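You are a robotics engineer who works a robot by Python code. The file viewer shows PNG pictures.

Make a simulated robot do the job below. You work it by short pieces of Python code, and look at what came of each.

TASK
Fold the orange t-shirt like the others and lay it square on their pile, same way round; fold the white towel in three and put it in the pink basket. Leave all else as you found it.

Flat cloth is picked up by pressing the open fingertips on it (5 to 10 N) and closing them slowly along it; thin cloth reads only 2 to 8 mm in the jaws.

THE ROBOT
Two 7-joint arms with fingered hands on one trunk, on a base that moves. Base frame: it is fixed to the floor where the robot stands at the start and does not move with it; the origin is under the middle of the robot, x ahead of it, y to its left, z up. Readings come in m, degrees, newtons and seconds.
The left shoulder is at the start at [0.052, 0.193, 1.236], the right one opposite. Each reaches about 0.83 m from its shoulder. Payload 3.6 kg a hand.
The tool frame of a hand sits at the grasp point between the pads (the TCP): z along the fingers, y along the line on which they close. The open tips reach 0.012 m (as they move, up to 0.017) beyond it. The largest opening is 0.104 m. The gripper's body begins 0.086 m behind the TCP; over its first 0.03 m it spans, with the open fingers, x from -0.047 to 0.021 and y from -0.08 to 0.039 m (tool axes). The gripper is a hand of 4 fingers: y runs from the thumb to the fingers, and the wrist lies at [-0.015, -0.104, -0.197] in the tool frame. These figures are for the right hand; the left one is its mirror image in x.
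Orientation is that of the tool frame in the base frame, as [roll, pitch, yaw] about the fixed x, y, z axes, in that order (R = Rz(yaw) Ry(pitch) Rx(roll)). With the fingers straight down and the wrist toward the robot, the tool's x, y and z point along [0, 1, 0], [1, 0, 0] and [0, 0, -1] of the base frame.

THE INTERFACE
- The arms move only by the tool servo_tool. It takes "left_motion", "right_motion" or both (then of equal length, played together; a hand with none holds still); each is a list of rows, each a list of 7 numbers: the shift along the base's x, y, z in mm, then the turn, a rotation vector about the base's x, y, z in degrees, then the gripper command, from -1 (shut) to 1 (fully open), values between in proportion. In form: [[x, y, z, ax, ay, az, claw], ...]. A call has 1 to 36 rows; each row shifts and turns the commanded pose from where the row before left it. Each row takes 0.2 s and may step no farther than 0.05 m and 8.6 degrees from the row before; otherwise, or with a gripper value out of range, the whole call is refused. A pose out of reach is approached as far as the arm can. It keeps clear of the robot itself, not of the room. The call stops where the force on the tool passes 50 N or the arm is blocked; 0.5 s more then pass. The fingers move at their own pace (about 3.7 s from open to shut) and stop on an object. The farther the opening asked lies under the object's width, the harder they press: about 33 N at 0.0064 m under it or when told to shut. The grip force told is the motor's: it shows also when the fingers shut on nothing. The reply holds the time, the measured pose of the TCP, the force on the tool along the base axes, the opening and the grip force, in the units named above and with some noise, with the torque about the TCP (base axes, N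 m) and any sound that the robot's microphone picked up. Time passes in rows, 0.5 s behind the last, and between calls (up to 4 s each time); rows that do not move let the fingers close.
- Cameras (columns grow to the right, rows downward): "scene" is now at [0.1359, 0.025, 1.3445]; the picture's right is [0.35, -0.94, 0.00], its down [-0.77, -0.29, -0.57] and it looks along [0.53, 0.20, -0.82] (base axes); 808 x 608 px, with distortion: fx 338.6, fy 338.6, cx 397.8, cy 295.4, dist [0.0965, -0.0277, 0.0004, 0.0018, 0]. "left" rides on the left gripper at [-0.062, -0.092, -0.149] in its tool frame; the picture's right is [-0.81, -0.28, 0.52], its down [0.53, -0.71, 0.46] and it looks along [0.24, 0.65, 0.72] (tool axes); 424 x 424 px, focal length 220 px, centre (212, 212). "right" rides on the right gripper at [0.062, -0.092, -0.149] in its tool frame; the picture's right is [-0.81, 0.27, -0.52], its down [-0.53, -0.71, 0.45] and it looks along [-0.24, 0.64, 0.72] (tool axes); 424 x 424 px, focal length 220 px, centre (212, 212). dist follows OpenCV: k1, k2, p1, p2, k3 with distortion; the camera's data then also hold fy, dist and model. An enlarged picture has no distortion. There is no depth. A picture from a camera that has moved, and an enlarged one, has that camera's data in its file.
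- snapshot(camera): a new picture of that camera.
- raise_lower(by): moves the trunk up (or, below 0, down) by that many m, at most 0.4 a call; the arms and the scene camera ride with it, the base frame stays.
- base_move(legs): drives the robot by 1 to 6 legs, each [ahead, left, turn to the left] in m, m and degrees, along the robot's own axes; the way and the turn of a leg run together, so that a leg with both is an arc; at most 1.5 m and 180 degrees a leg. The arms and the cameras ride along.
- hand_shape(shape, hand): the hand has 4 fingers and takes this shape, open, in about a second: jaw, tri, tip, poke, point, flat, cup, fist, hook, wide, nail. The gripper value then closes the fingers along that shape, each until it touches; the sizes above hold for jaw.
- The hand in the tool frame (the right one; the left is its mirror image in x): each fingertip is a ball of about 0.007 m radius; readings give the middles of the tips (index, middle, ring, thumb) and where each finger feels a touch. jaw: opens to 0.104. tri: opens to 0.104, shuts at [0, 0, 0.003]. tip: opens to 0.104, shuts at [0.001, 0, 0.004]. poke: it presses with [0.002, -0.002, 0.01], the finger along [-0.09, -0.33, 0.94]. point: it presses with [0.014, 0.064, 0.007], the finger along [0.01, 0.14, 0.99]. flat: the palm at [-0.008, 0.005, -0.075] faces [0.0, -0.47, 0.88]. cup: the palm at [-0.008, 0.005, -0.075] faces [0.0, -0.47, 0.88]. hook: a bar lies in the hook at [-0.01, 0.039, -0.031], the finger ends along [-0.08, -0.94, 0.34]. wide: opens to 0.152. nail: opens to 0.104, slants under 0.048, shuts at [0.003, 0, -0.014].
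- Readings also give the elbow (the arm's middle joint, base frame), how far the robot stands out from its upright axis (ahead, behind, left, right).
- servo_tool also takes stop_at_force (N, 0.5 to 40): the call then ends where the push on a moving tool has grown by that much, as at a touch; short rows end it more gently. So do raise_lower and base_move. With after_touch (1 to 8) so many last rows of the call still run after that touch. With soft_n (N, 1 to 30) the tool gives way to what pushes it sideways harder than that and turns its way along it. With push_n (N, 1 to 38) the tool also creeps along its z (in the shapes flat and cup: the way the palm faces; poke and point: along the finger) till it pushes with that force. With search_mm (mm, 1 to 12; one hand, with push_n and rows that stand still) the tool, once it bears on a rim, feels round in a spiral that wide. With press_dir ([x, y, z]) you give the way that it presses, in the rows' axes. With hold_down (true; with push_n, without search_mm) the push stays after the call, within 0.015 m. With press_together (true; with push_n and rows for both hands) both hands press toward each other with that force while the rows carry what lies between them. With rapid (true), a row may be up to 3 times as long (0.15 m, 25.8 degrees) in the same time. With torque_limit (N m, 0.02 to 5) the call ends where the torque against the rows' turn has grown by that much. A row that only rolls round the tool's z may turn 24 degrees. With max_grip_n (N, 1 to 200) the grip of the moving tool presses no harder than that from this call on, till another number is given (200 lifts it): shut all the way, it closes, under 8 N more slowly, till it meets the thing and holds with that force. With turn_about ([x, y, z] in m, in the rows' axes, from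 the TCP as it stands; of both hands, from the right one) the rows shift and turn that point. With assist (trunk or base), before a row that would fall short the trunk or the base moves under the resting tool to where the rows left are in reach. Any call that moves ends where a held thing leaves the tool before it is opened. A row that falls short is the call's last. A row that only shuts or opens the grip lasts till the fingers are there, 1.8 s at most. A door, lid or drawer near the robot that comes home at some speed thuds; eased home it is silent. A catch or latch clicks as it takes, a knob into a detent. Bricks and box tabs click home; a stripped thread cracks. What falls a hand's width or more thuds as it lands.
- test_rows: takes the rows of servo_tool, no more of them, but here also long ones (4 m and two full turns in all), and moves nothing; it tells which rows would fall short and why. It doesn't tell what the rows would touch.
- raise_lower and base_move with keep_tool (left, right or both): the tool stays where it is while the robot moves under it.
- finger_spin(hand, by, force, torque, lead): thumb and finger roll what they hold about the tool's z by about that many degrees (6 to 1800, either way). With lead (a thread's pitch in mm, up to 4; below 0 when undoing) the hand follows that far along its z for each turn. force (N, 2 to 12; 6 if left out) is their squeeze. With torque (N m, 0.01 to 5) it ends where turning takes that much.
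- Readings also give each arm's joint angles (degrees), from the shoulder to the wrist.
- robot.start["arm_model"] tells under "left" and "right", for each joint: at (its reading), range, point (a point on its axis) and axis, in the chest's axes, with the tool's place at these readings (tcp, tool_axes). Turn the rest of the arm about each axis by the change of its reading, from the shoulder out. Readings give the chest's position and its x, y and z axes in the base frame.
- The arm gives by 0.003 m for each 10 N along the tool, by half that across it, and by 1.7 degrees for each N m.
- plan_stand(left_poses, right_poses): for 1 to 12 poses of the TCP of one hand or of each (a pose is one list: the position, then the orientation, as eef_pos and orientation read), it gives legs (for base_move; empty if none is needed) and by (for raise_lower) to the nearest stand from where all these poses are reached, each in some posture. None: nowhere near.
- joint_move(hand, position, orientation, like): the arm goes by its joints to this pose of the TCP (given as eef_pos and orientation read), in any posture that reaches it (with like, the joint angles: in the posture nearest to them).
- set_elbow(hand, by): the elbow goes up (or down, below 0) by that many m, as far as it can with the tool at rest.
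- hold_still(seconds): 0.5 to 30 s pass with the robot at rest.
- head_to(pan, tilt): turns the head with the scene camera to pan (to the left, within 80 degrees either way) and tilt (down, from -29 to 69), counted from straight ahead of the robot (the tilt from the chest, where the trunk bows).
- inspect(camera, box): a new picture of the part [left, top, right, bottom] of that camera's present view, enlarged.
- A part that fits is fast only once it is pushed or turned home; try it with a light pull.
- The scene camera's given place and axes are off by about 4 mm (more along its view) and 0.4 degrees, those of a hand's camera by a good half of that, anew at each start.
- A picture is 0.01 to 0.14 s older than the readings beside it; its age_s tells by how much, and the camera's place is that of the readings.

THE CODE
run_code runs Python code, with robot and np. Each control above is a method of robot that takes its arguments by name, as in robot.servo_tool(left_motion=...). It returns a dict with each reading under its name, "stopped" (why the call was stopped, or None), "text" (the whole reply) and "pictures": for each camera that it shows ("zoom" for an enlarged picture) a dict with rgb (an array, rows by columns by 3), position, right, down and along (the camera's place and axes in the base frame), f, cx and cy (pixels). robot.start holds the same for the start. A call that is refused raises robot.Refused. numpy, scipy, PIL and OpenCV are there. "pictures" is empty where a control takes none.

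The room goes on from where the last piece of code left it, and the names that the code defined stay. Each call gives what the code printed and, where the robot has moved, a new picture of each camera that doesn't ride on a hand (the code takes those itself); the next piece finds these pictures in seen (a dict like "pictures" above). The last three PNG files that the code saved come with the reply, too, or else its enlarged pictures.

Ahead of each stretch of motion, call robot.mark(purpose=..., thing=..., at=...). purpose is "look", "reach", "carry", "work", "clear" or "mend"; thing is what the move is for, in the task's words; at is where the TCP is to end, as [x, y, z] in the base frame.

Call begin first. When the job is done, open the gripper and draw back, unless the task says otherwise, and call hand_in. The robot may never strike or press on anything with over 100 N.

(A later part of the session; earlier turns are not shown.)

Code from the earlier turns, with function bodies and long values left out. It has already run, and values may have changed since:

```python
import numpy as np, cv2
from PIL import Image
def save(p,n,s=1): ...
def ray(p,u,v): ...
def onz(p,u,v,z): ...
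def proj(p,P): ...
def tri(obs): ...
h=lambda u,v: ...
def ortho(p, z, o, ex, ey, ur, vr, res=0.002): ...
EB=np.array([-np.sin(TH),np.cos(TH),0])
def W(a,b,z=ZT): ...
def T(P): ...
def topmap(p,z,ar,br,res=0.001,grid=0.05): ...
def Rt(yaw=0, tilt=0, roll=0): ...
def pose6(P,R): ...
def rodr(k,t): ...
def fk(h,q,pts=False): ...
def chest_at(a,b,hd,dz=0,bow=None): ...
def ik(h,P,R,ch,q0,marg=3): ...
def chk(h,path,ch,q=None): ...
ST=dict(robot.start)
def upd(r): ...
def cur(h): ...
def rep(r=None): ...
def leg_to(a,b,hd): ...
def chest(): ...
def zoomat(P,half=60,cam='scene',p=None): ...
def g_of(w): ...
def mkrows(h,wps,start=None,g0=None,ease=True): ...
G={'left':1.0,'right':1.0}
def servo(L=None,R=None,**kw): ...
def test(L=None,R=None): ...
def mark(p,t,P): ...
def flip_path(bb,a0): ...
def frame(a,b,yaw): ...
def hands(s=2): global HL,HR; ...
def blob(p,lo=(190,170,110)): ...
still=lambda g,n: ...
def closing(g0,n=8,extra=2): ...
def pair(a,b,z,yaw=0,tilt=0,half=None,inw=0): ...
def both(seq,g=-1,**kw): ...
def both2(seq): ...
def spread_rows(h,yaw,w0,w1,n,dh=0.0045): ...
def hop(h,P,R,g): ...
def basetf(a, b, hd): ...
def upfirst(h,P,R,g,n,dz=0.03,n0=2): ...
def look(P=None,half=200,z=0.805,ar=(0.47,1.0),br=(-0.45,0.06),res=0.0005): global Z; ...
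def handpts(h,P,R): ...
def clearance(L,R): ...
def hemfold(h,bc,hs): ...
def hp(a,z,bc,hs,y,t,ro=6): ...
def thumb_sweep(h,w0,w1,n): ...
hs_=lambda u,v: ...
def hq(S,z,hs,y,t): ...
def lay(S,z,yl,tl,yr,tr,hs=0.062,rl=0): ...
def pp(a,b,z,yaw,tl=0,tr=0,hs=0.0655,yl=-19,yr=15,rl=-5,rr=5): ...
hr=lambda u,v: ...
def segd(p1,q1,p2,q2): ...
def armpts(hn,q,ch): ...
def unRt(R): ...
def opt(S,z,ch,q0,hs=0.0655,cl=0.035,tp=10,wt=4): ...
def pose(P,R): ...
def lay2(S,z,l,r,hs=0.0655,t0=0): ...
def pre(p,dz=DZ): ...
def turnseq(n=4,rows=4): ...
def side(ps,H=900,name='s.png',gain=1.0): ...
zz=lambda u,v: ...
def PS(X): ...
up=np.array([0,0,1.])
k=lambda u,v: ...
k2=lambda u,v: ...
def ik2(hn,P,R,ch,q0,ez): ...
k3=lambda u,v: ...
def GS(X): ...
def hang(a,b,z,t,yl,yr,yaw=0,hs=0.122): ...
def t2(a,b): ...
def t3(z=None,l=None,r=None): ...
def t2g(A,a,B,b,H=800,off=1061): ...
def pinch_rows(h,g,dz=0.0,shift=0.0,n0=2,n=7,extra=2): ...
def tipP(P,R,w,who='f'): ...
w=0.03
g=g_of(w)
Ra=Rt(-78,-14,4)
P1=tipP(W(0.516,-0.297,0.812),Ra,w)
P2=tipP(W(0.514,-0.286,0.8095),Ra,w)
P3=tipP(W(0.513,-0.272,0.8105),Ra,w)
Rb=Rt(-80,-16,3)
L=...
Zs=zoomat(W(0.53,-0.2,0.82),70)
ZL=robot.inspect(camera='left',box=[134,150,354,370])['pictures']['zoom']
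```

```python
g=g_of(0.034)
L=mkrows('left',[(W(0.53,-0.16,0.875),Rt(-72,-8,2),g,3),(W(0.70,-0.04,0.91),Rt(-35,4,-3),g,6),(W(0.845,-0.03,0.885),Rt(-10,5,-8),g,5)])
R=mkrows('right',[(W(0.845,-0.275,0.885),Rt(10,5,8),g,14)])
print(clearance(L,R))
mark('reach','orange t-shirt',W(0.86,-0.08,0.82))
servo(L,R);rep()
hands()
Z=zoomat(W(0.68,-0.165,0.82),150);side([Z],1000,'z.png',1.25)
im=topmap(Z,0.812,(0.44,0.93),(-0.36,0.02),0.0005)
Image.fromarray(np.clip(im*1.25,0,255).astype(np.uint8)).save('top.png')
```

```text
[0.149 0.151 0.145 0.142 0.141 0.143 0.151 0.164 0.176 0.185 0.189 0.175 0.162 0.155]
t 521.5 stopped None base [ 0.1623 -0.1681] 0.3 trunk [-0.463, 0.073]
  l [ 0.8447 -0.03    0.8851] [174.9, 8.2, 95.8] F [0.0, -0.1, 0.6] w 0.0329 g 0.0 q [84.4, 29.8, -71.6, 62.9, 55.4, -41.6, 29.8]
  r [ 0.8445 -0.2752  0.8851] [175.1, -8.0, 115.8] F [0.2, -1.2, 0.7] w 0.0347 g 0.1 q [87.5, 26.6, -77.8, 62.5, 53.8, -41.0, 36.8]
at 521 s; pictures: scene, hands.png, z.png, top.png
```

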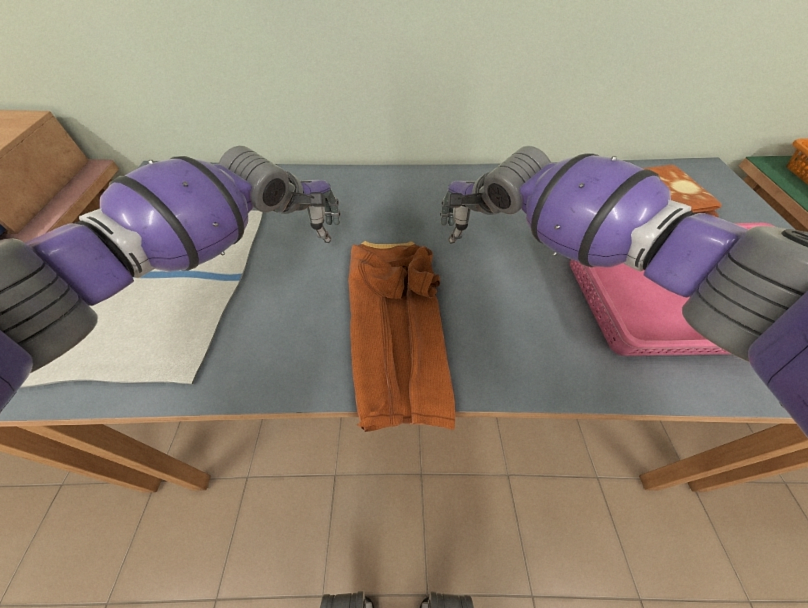

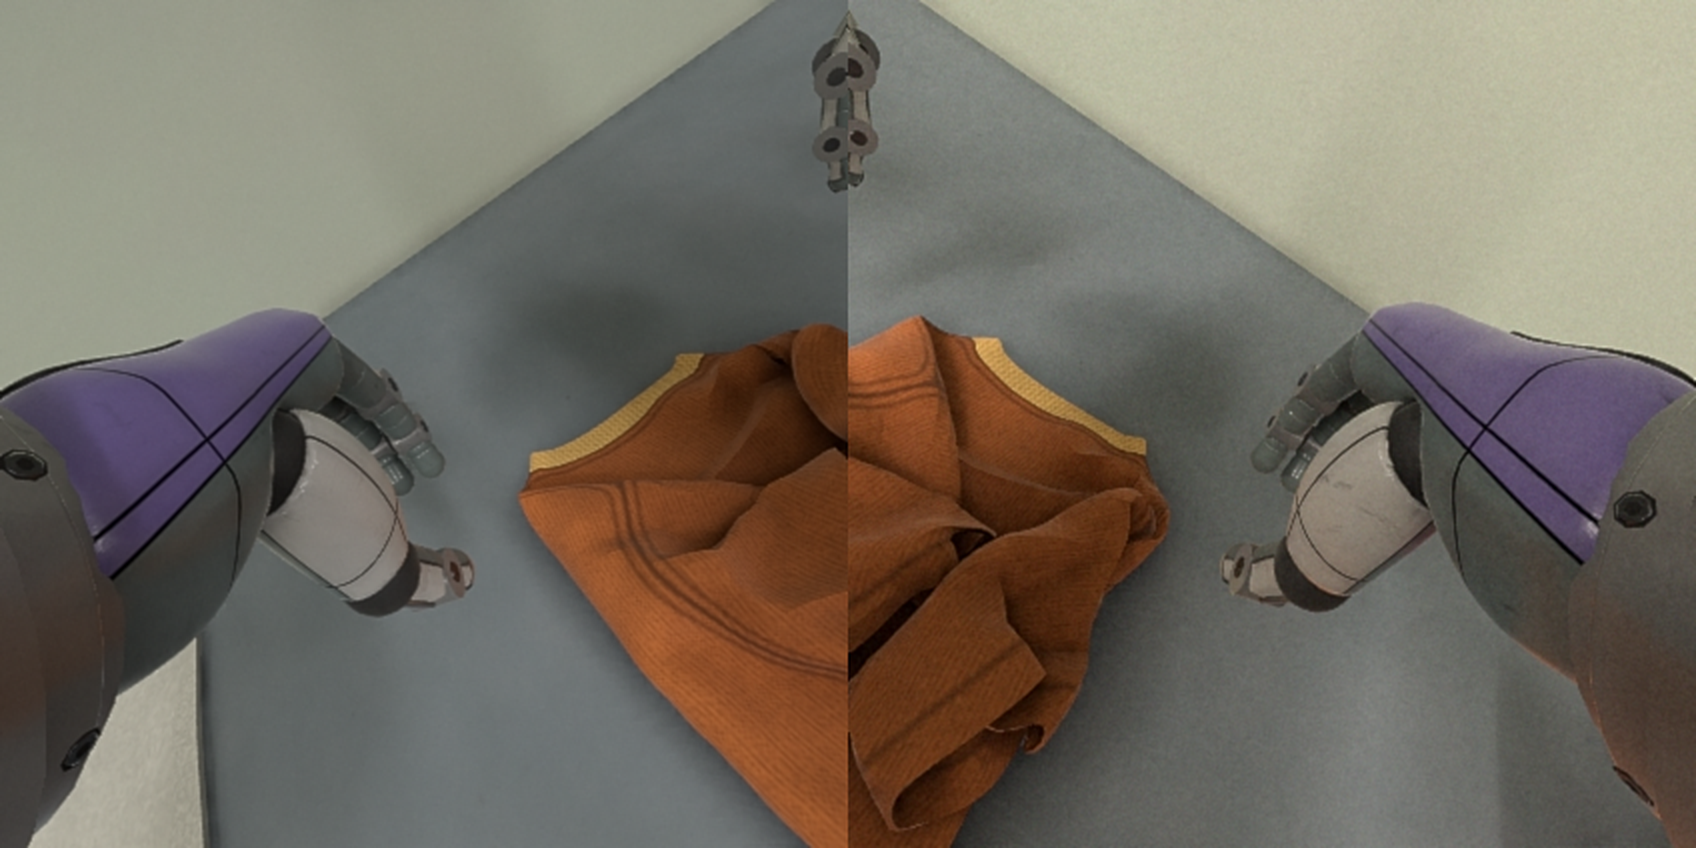

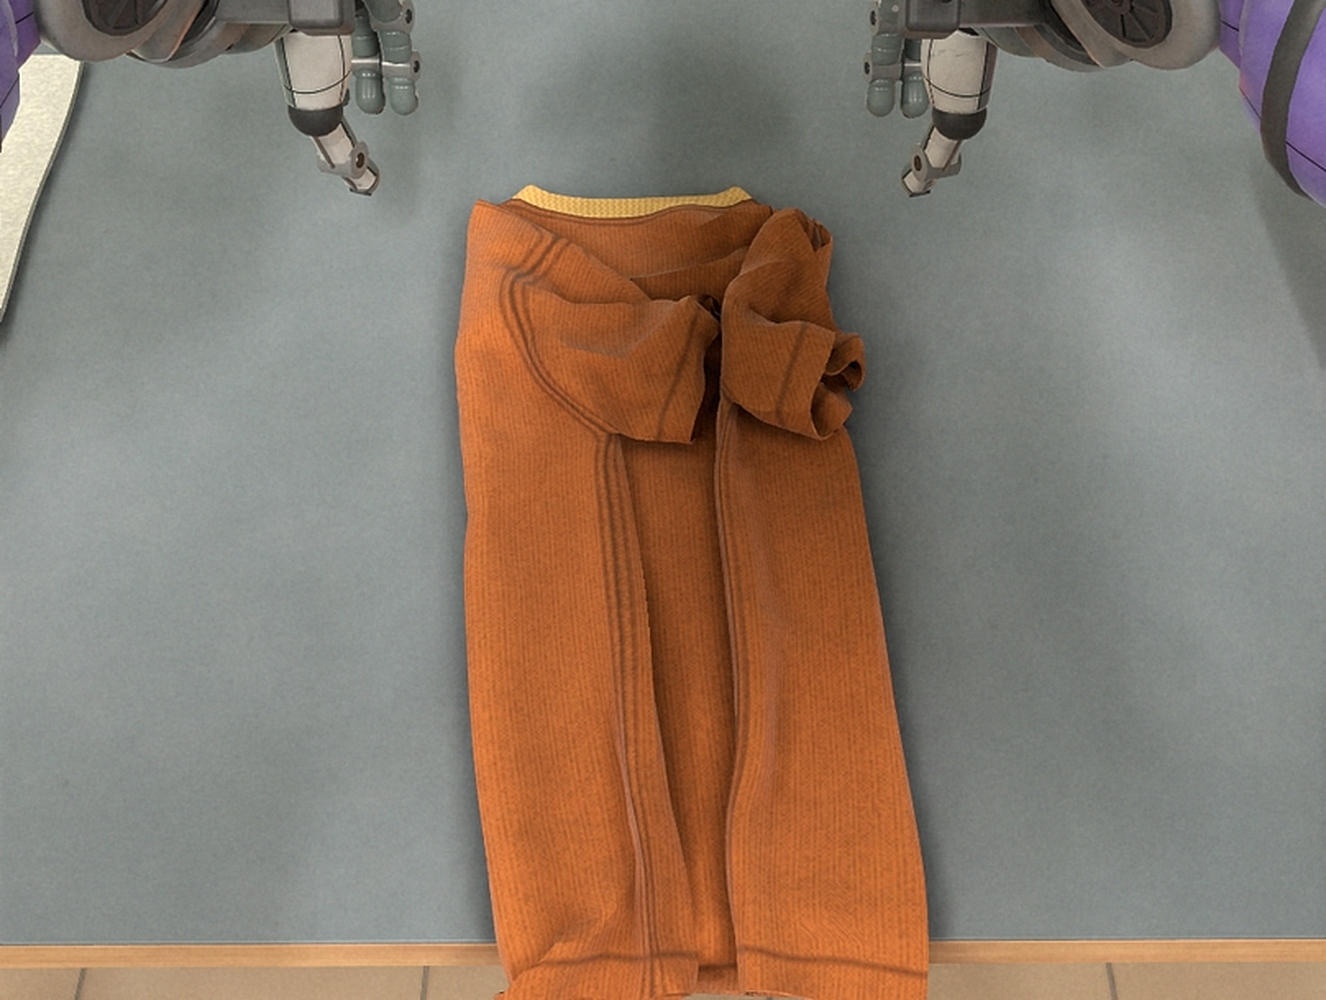

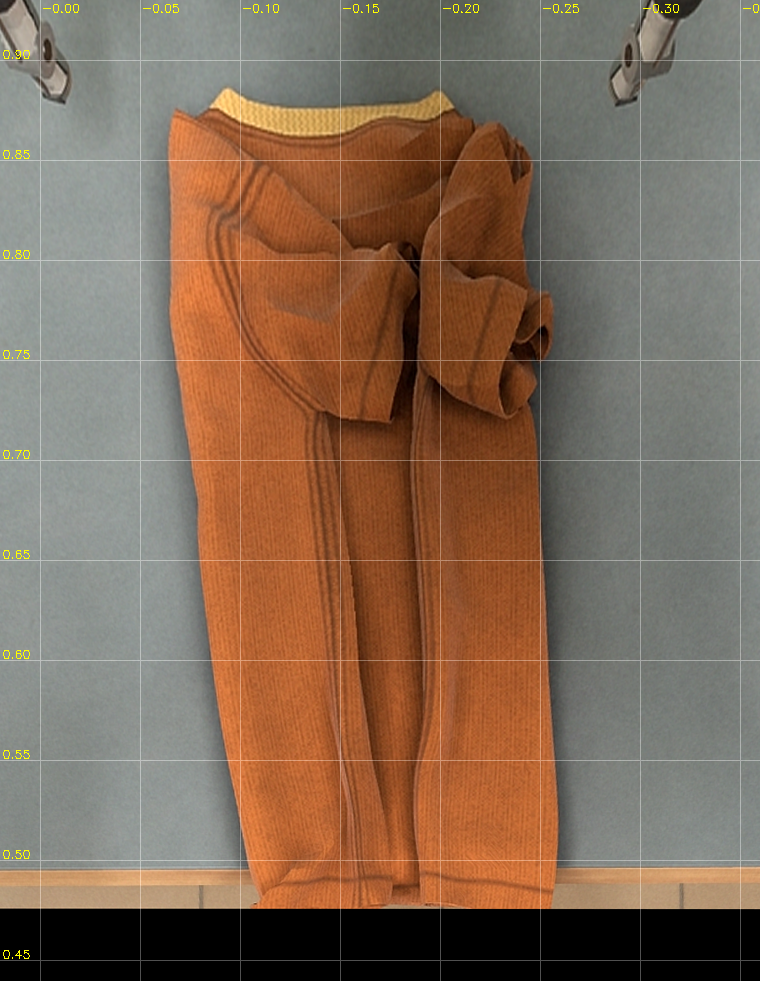

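```python
sz=Z['rgb'].shape[0]/1000
def t4(z=None,l=None,r=None):
    o=[]
    if z: o.append((Z,z[0]*sz,z[1]*sz))
    if l: o.append((HL,l[0]/2,l[1]/2))
    if r: o.append((HR,(r[0]-848)/2,r[1]/2))
    X,res=tri(o);return T(X).round(3),res
print('L corner',t4((479,200),(520,493),(920,317)))
print('L tip',t4((529,185),(531,455),(995,340)))
print('R tip',t4((736,186),(680,354),(1143,438)))
print('R corner',t4((830,238),None,(1167,512)))
print('R hump',t4((795,208),(810,325),(1125,488)))
print('R cuff top',t4((835,334),None,(1045,670)))
print('R cuff low',t4((820,438),None,(893,830)))
print('R roll',t4((862,382),None,(1035,752)))
print('L cuff top',t4((700,297),None,(975,520)))
ZR=robot.inspect(camera='right',box=[0,150,200,350])['pictures']['zoom']
Zs=zoomat(W(0.82,-0.2,0.82),45)
side([Zs,ZR],800,'s.png',1.5)
```

```text
L corner (array([ 0.867, -0.069,  0.821]), [0.0012, 0.0006, 0.0007])
L tip (array([ 0.894, -0.091,  0.805]), [0.0012, 0.0012, 0.0008])
R tip (array([ 0.893, -0.199,  0.806]), [0.0016, 0.001, 0.0009])
R corner (array([ 0.861, -0.242,  0.802]), [0.0053, 0.0053])
R hump (array([ 0.838, -0.221,  0.844]), [0.0044, 0.002, 0.0036])
R cuff top (array([ 0.766, -0.24 ,  0.832]), [0.0011, 0.0011])
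R cuff low (array([ 0.715, -0.231,  0.821]), [0.0006, 0.0006])
R roll (array([ 0.747, -0.253,  0.821]), [0.0, 0.0])
L cuff top (array([ 0.796, -0.178,  0.826]), [0.0021, 0.0021])
at 521 s; pictures: s.png
```

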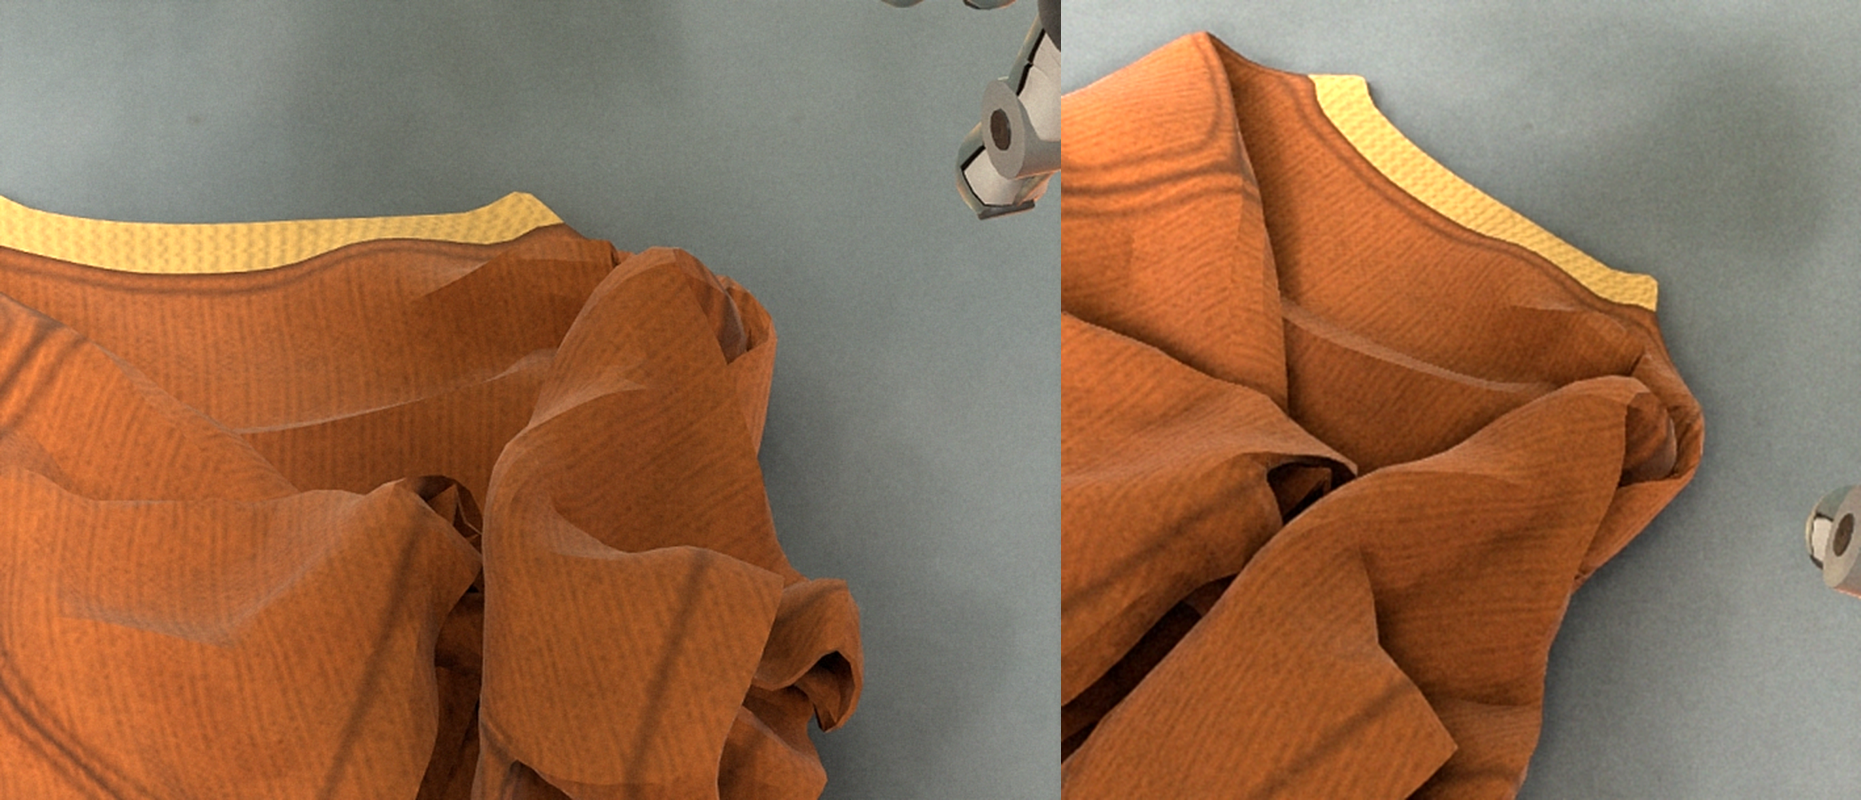

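```python
w=0.036;g=g_of(w)
PR,RR=W(0.757,-0.250,0.826),Rt(62,14,-6)
R=mkrows('right',[(W(0.77,-0.27,0.875),Rt(52,12,-4),g,7),(PR+up*0.02-EB*0.004,RR,g,3),(PR,RR,g,2)])
test(None,R)
mark('work','orange t-shirt',PR)
servo(None,R);rep()
ZR=robot.inspect(camera='right',box=[110,170,290,350])['pictures']['zoom']
Zs=zoomat(W(0.78,-0.22,0.82),55)
side([Zs,ZR],800,'s.png',1.5)
```

```text
every row is in reach
right fingertips at the last pose, as now bent (base frame): [[0.796, -0.008, 0.828], [0.812, -0.011, 0.829], [0.828, -0.016, 0.835], [0.793, -0.056, 0.817]]
t 524.3 stopped None base [ 0.1622 -0.1681] 0.3 trunk [-0.463, 0.073]
  l [ 0.8445 -0.0297  0.8851] [174.8, 8.1, 95.8] F [0.1, -0.3, 0.7] w 0.0329 g 0.1 q [84.4, 29.9, -71.7, 63.1, 55.2, -41.5, 30.0]
  r [ 0.7568 -0.2498  0.8264] [165.8, 5.9, 167.6] F [-0.4, -1.6, 0.6] w 0.0362 g 0.1 q [76.0, 34.1, -75.1, 68.9, 101.6, -30.3, -55.0]
at 524 s; pictures: scene, s.png
```

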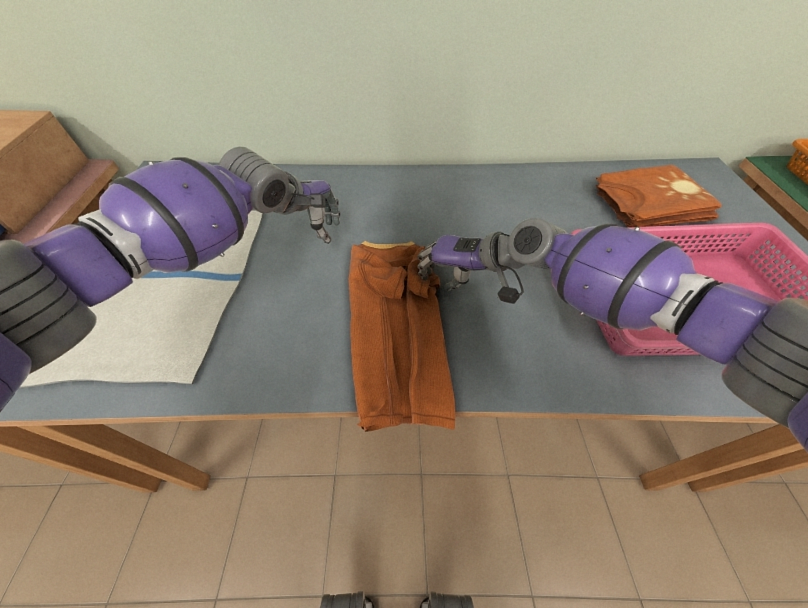

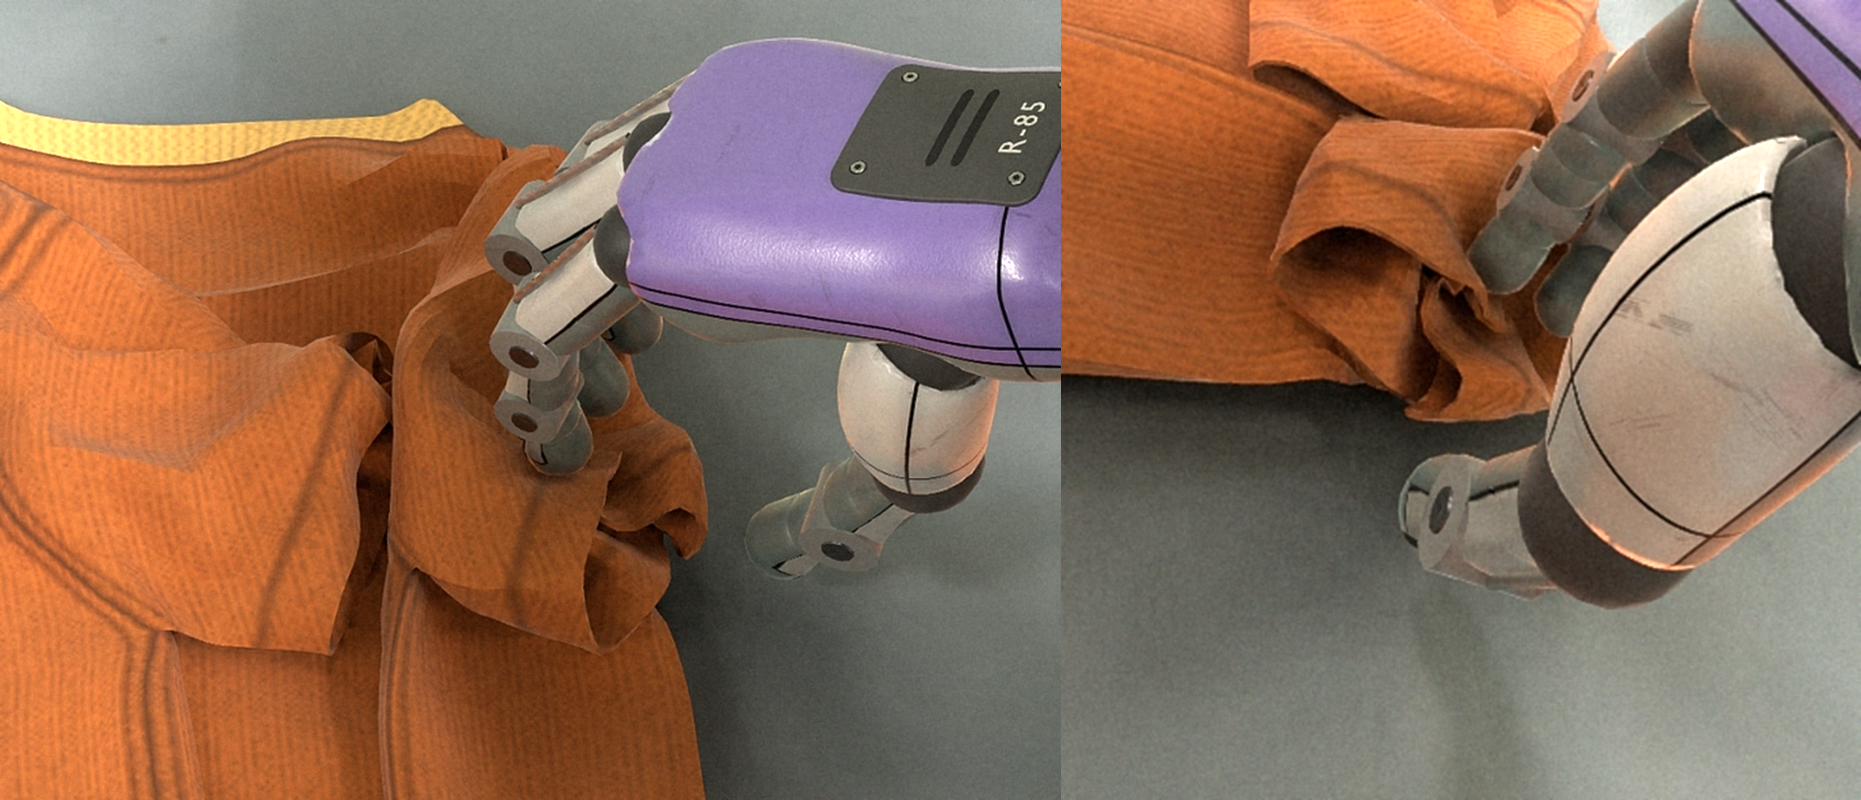

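```python
servo(None,pinch_rows('right',g,-0.003,0.008,n0=1,n=8));rep()
if ST['right_width']>0.002:
    L=mkrows('left',[(W(0.85,0.0,0.885),Rt(-10,5,-8),G['left'],7)])
    R=mkrows('right',[(W(0.768,-0.232,0.86),Rt(58,8,-8),-1,3),(W(0.78,-0.185,0.885),Rt(52,-2,-12),-1,4)])
    print(clearance(L,R))
    servo(L,R);rep()
ZR=robot.inspect(camera='right',box=[60,150,290,380])['pictures']['zoom']
Zs=zoomat(W(0.78,-0.17,0.82),75)
side([Zs,ZR],800,'s.png',1.4)
```

```text
t 526.6 stopped None base [ 0.1623 -0.168 ] 0.3 trunk [-0.463, 0.073]
  l [ 0.8445 -0.0297  0.8852] [174.8, 8.1, 95.8] F [0.3, -0.6, 0.8] w 0.0329 g 0.1 q [84.5, 30.0, -71.6, 63.3, 55.1, -41.6, 30.1]
  r [ 0.7606 -0.2423  0.8232] [165.8, 5.9, 167.6] F [-0.2, -1.2, 0.2] w 0.0056 g 32.6 q [77.2, 32.7, -76.9, 67.2, 102.9, -29.4, -55.5]
[0.161 0.159 0.157 0.151 0.136 0.121 0.112]
t 528.6 stopped None base [ 0.1622 -0.1681] 0.3 trunk [-0.463, 0.073]
  l [0.8508 0.0005 0.8857] [174.8, 8.1, 95.8] F [0.2, -0.3, 0.4] w 0.0329 g 0.2 q [84.5, 31.5, -70.4, 60.1, 60.4, -40.3, 23.0]
  r [ 0.7806 -0.1859  0.8856] [-178.1, 12.1, 158.2] F [-0.9, 1.0, -0.4] w 0.0006 g 32.7 q [96.0, 21.8, -92.9, 72.4, 64.1, -42.7, 3.6]
at 529 s; pictures: scene, s.png
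```

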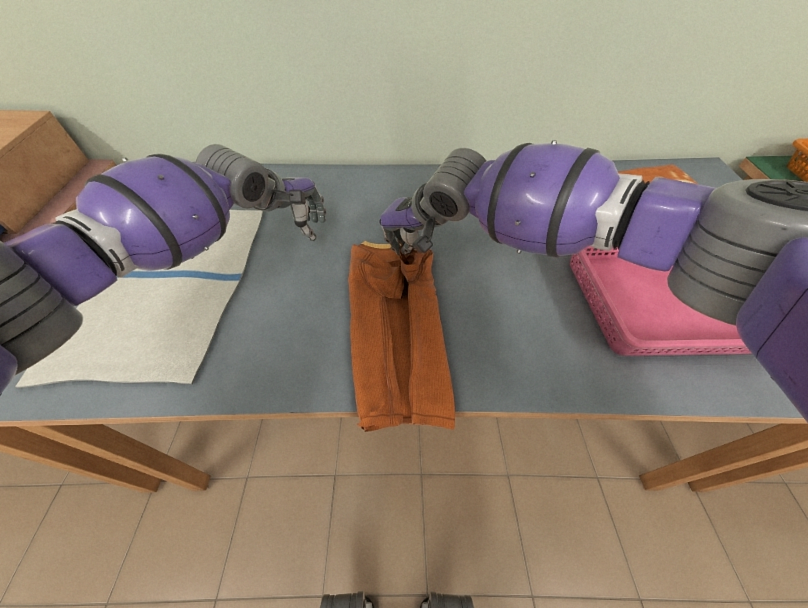

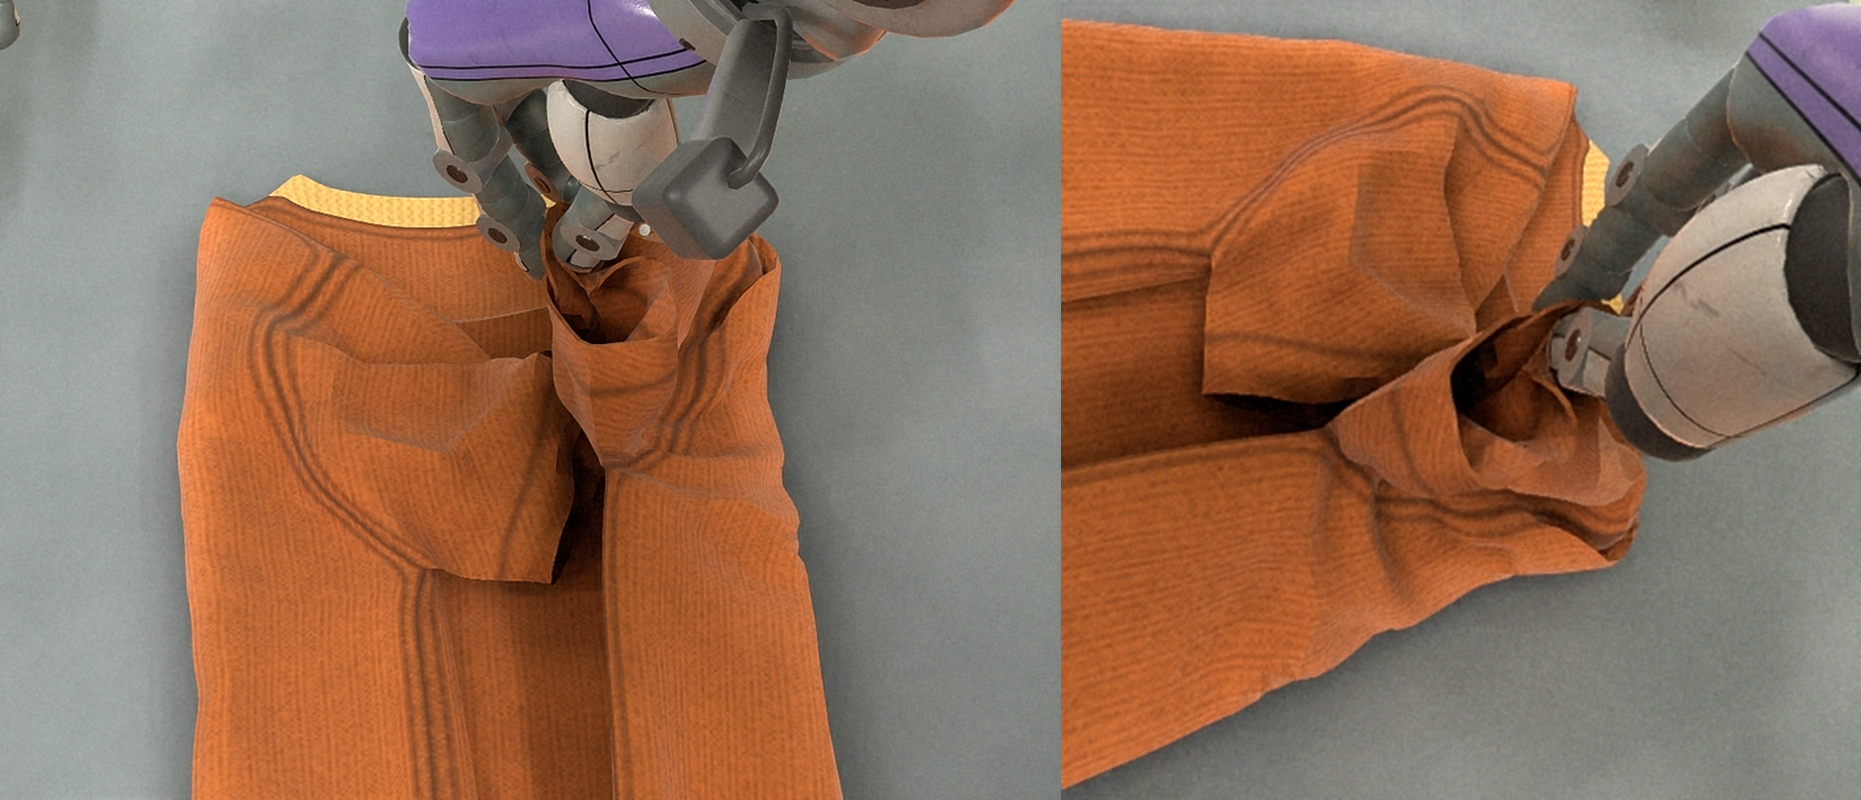

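```python
R=mkrows('right',[(W(0.778,-0.15,0.872),Rt(50,-10,-17),-1,3),(W(0.775,-0.128,0.848),Rt(50,-16,-20),-1,3)])
print(clearance(still(g,6),R))
mark('work','orange t-shirt',W(0.775,-0.128,0.848))
servo(None,R);rep()
ZR=robot.inspect(camera='right',box=[60,150,290,380])['pictures']['zoom']
Zs=zoomat(W(0.78,-0.17,0.82),75)
side([Zs,ZR],800,'s.png',1.4)
```

```text
[0.102 0.086 0.073 0.059 0.04  0.031]
t 530.4 stopped None base [ 0.1622 -0.1681] 0.3 trunk [-0.463, 0.073]
  l [0.8507 0.0003 0.8857] [174.8, 8.1, 95.8] F [0.2, -0.2, 0.5] w 0.0329 g 0.1 q [84.5, 31.5, -70.4, 60.1, 60.3, -40.3, 23.0]
  r [ 0.7746 -0.127   0.8475] [-163.6, 19.8, 156.0] F [-1.1, 2.8, -1.2] w 0.0001 g 33.1 q [94.8, -0.9, -97.4, 50.5, 57.1, -55.9, 10.4]
at 531 s; pictures: scene, s.png
```

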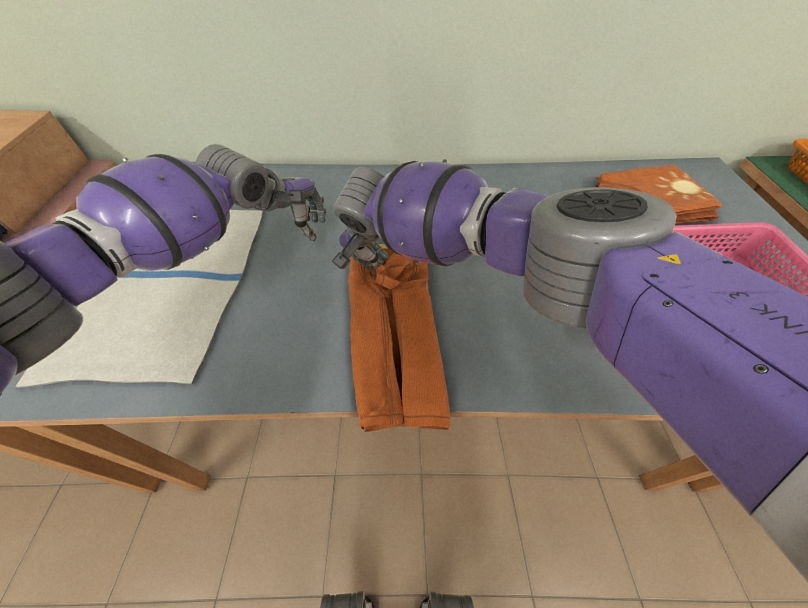

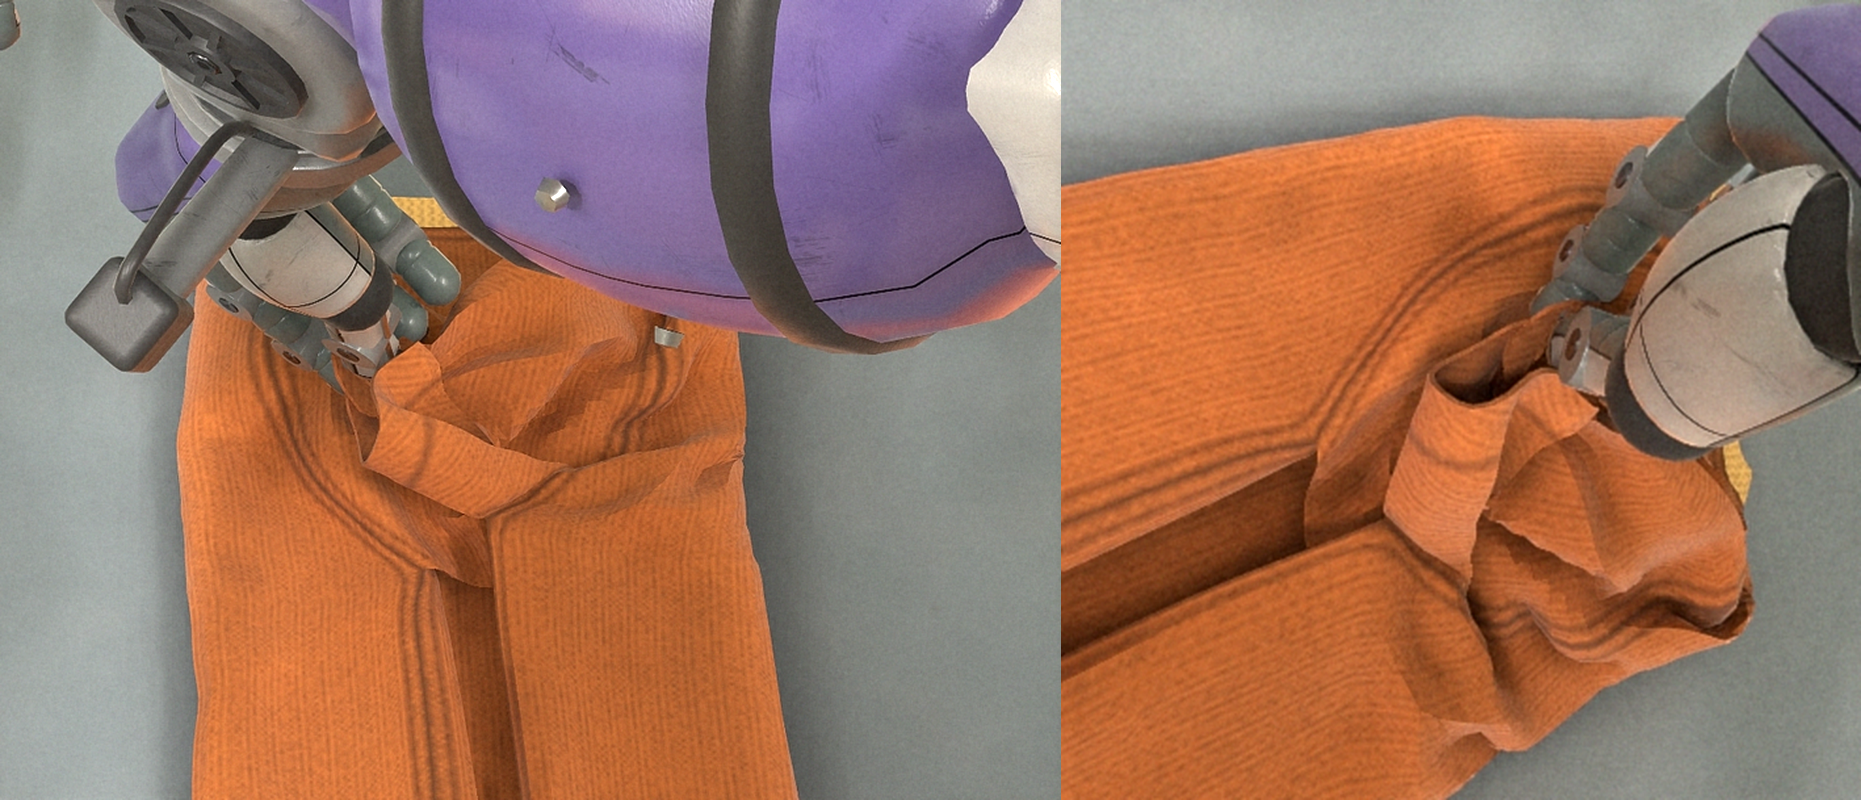

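```python
R=mkrows('right',[(W(0.770,-0.16,0.878),Rt(50,-8,-16),-1,3),(W(0.762,-0.222,0.878),Rt(52,-2,-14),-1,4),(W(0.768,-0.185,0.868),Rt(50,-10,-17),-1,3),(W(0.768,-0.152,0.845),Rt(50,-16,-20),-1,4)])
mark('mend','orange t-shirt',W(0.768,-0.152,0.845))
servo(None,R);rep()
ZR=robot.inspect(camera='right',box=[60,150,290,380])['pictures']['zoom']
Zs=zoomat(W(0.78,-0.17,0.82),75)
side([Zs,ZR],800,'s.png',1.4)
Z=zoomat(W(0.68,-0.165,0.82),160)
im=topmap(Z,0.812,(0.44,0.93),(-0.36,0.02),0.0006)
Image.fromarray(np.clip(im*1.25,0,255).astype(np.uint8)).save('top.png')
```

```text
t 533.8 stopped None base [ 0.1622 -0.168 ] 0.3 trunk [-0.463, 0.073]
  l [0.8508 0.0004 0.8856] [174.8, 8.1, 95.8] F [0.2, -0.1, 0.6] w 0.0329 g 0.1 q [84.5, 31.5, -70.4, 60.1, 60.4, -40.3, 23.0]
  r [ 0.7678 -0.1522  0.8447] [-164.3, 20.1, 155.5] F [-1.0, 2.1, -0.9] w 0.0 g 33.0 q [95.2, 5.2, -98.8, 59.2, 55.0, -55.7, 14.6]
at 534 s; pictures: scene, s.png, top.png
```

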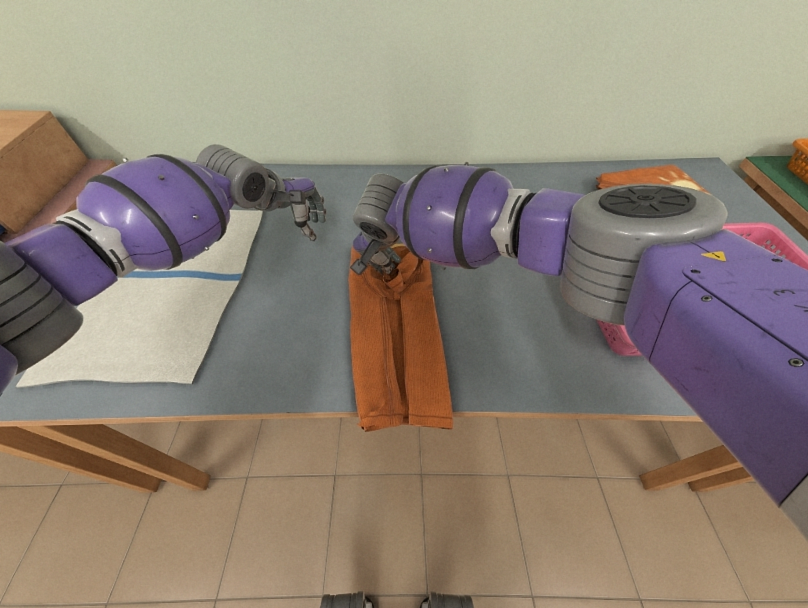

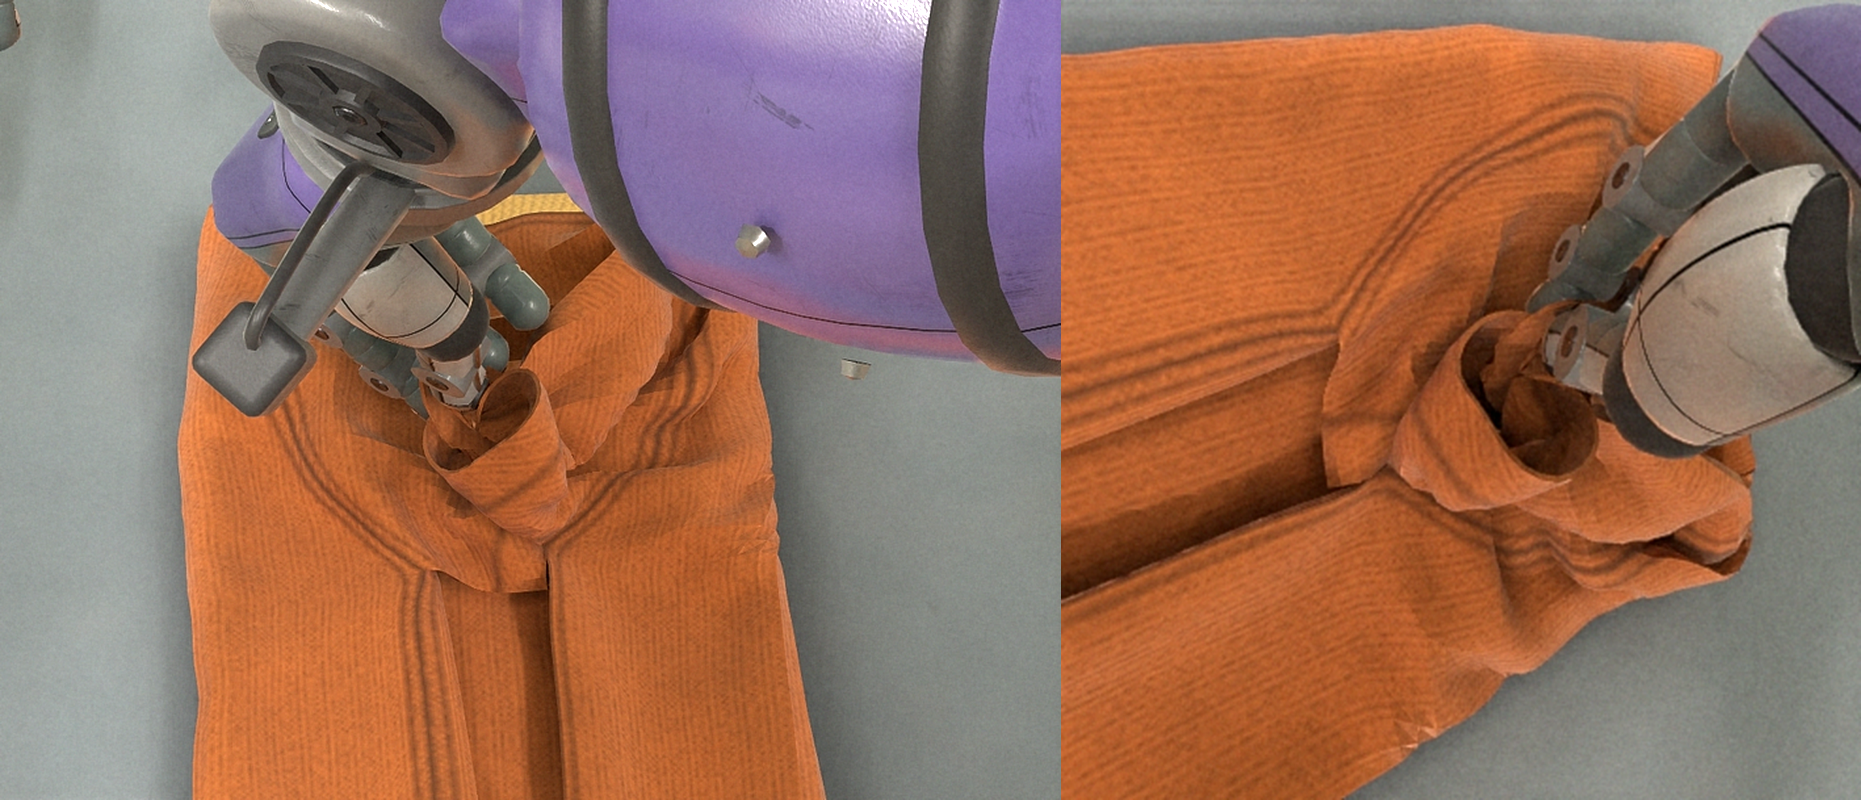

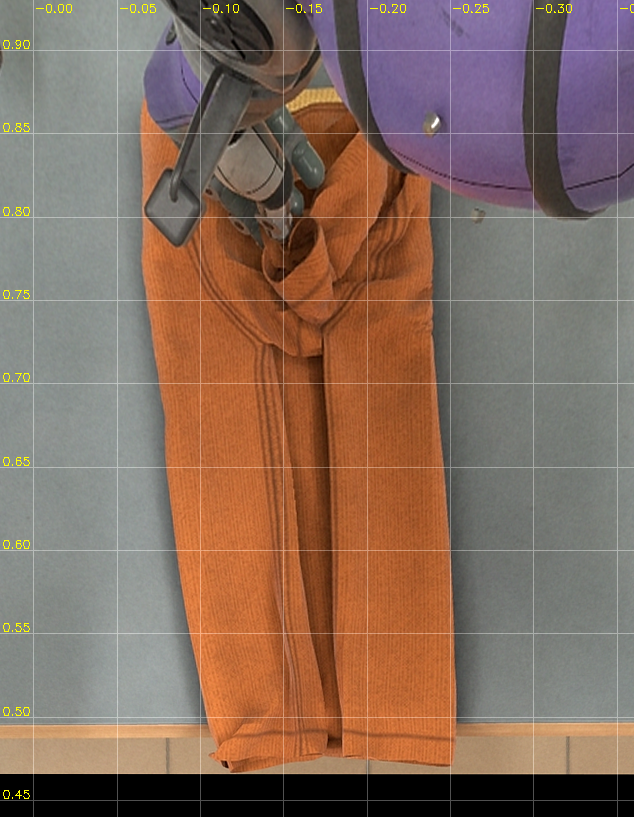

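```python
g=g_of(0.034)
mark('clear','orange t-shirt',W(0.85,-0.26,0.885))
servo(None,still(g_of(0.022),1))
R=mkrows('right',[(W(0.768,-0.135,0.852),Rt(50,-10,-17),g,2),(W(0.775,-0.135,0.895),Rt(46,-4,-12),g,3),(W(0.85,-0.26,0.885),Rt(10,4,8),g,7)])
L=mkrows('left',[(W(0.85,0.0,0.885),Rt(-10,5,-8),g,6),(W(0.85,-0.04,0.885),Rt(-10,4,-8),g,6)])
print(clearance(L,R))
servo(L,R);rep()
hands()
Z=zoomat(W(0.80,-0.15,0.82),80);side([Z],1000,'z.png',1.3)
```

```text
[0.057 0.062 0.066 0.059 0.059 0.069 0.084 0.091 0.096 0.107 0.12  0.13 ]
t 538.0 stopped None base [ 0.1622 -0.168 ] 0.3 trunk [-0.463, 0.073]
  l [ 0.8499 -0.0399  0.8845] [176.4, 8.0, 95.8] F [0.0, 0.1, 0.9] w 0.0329 g 0.1 q [86.3, 27.0, -73.3, 59.0, 57.7, -42.2, 28.5]
  r [ 0.8493 -0.2597  0.8842] [176.1, -8.1, 116.1] F [-0.2, -1.2, 0.6] w 0.032 g 0.1 q [90.9, 23.7, -83.6, 58.5, 58.4, -39.2, 37.1]
at 538 s; pictures: scene, hands.png, z.png
```

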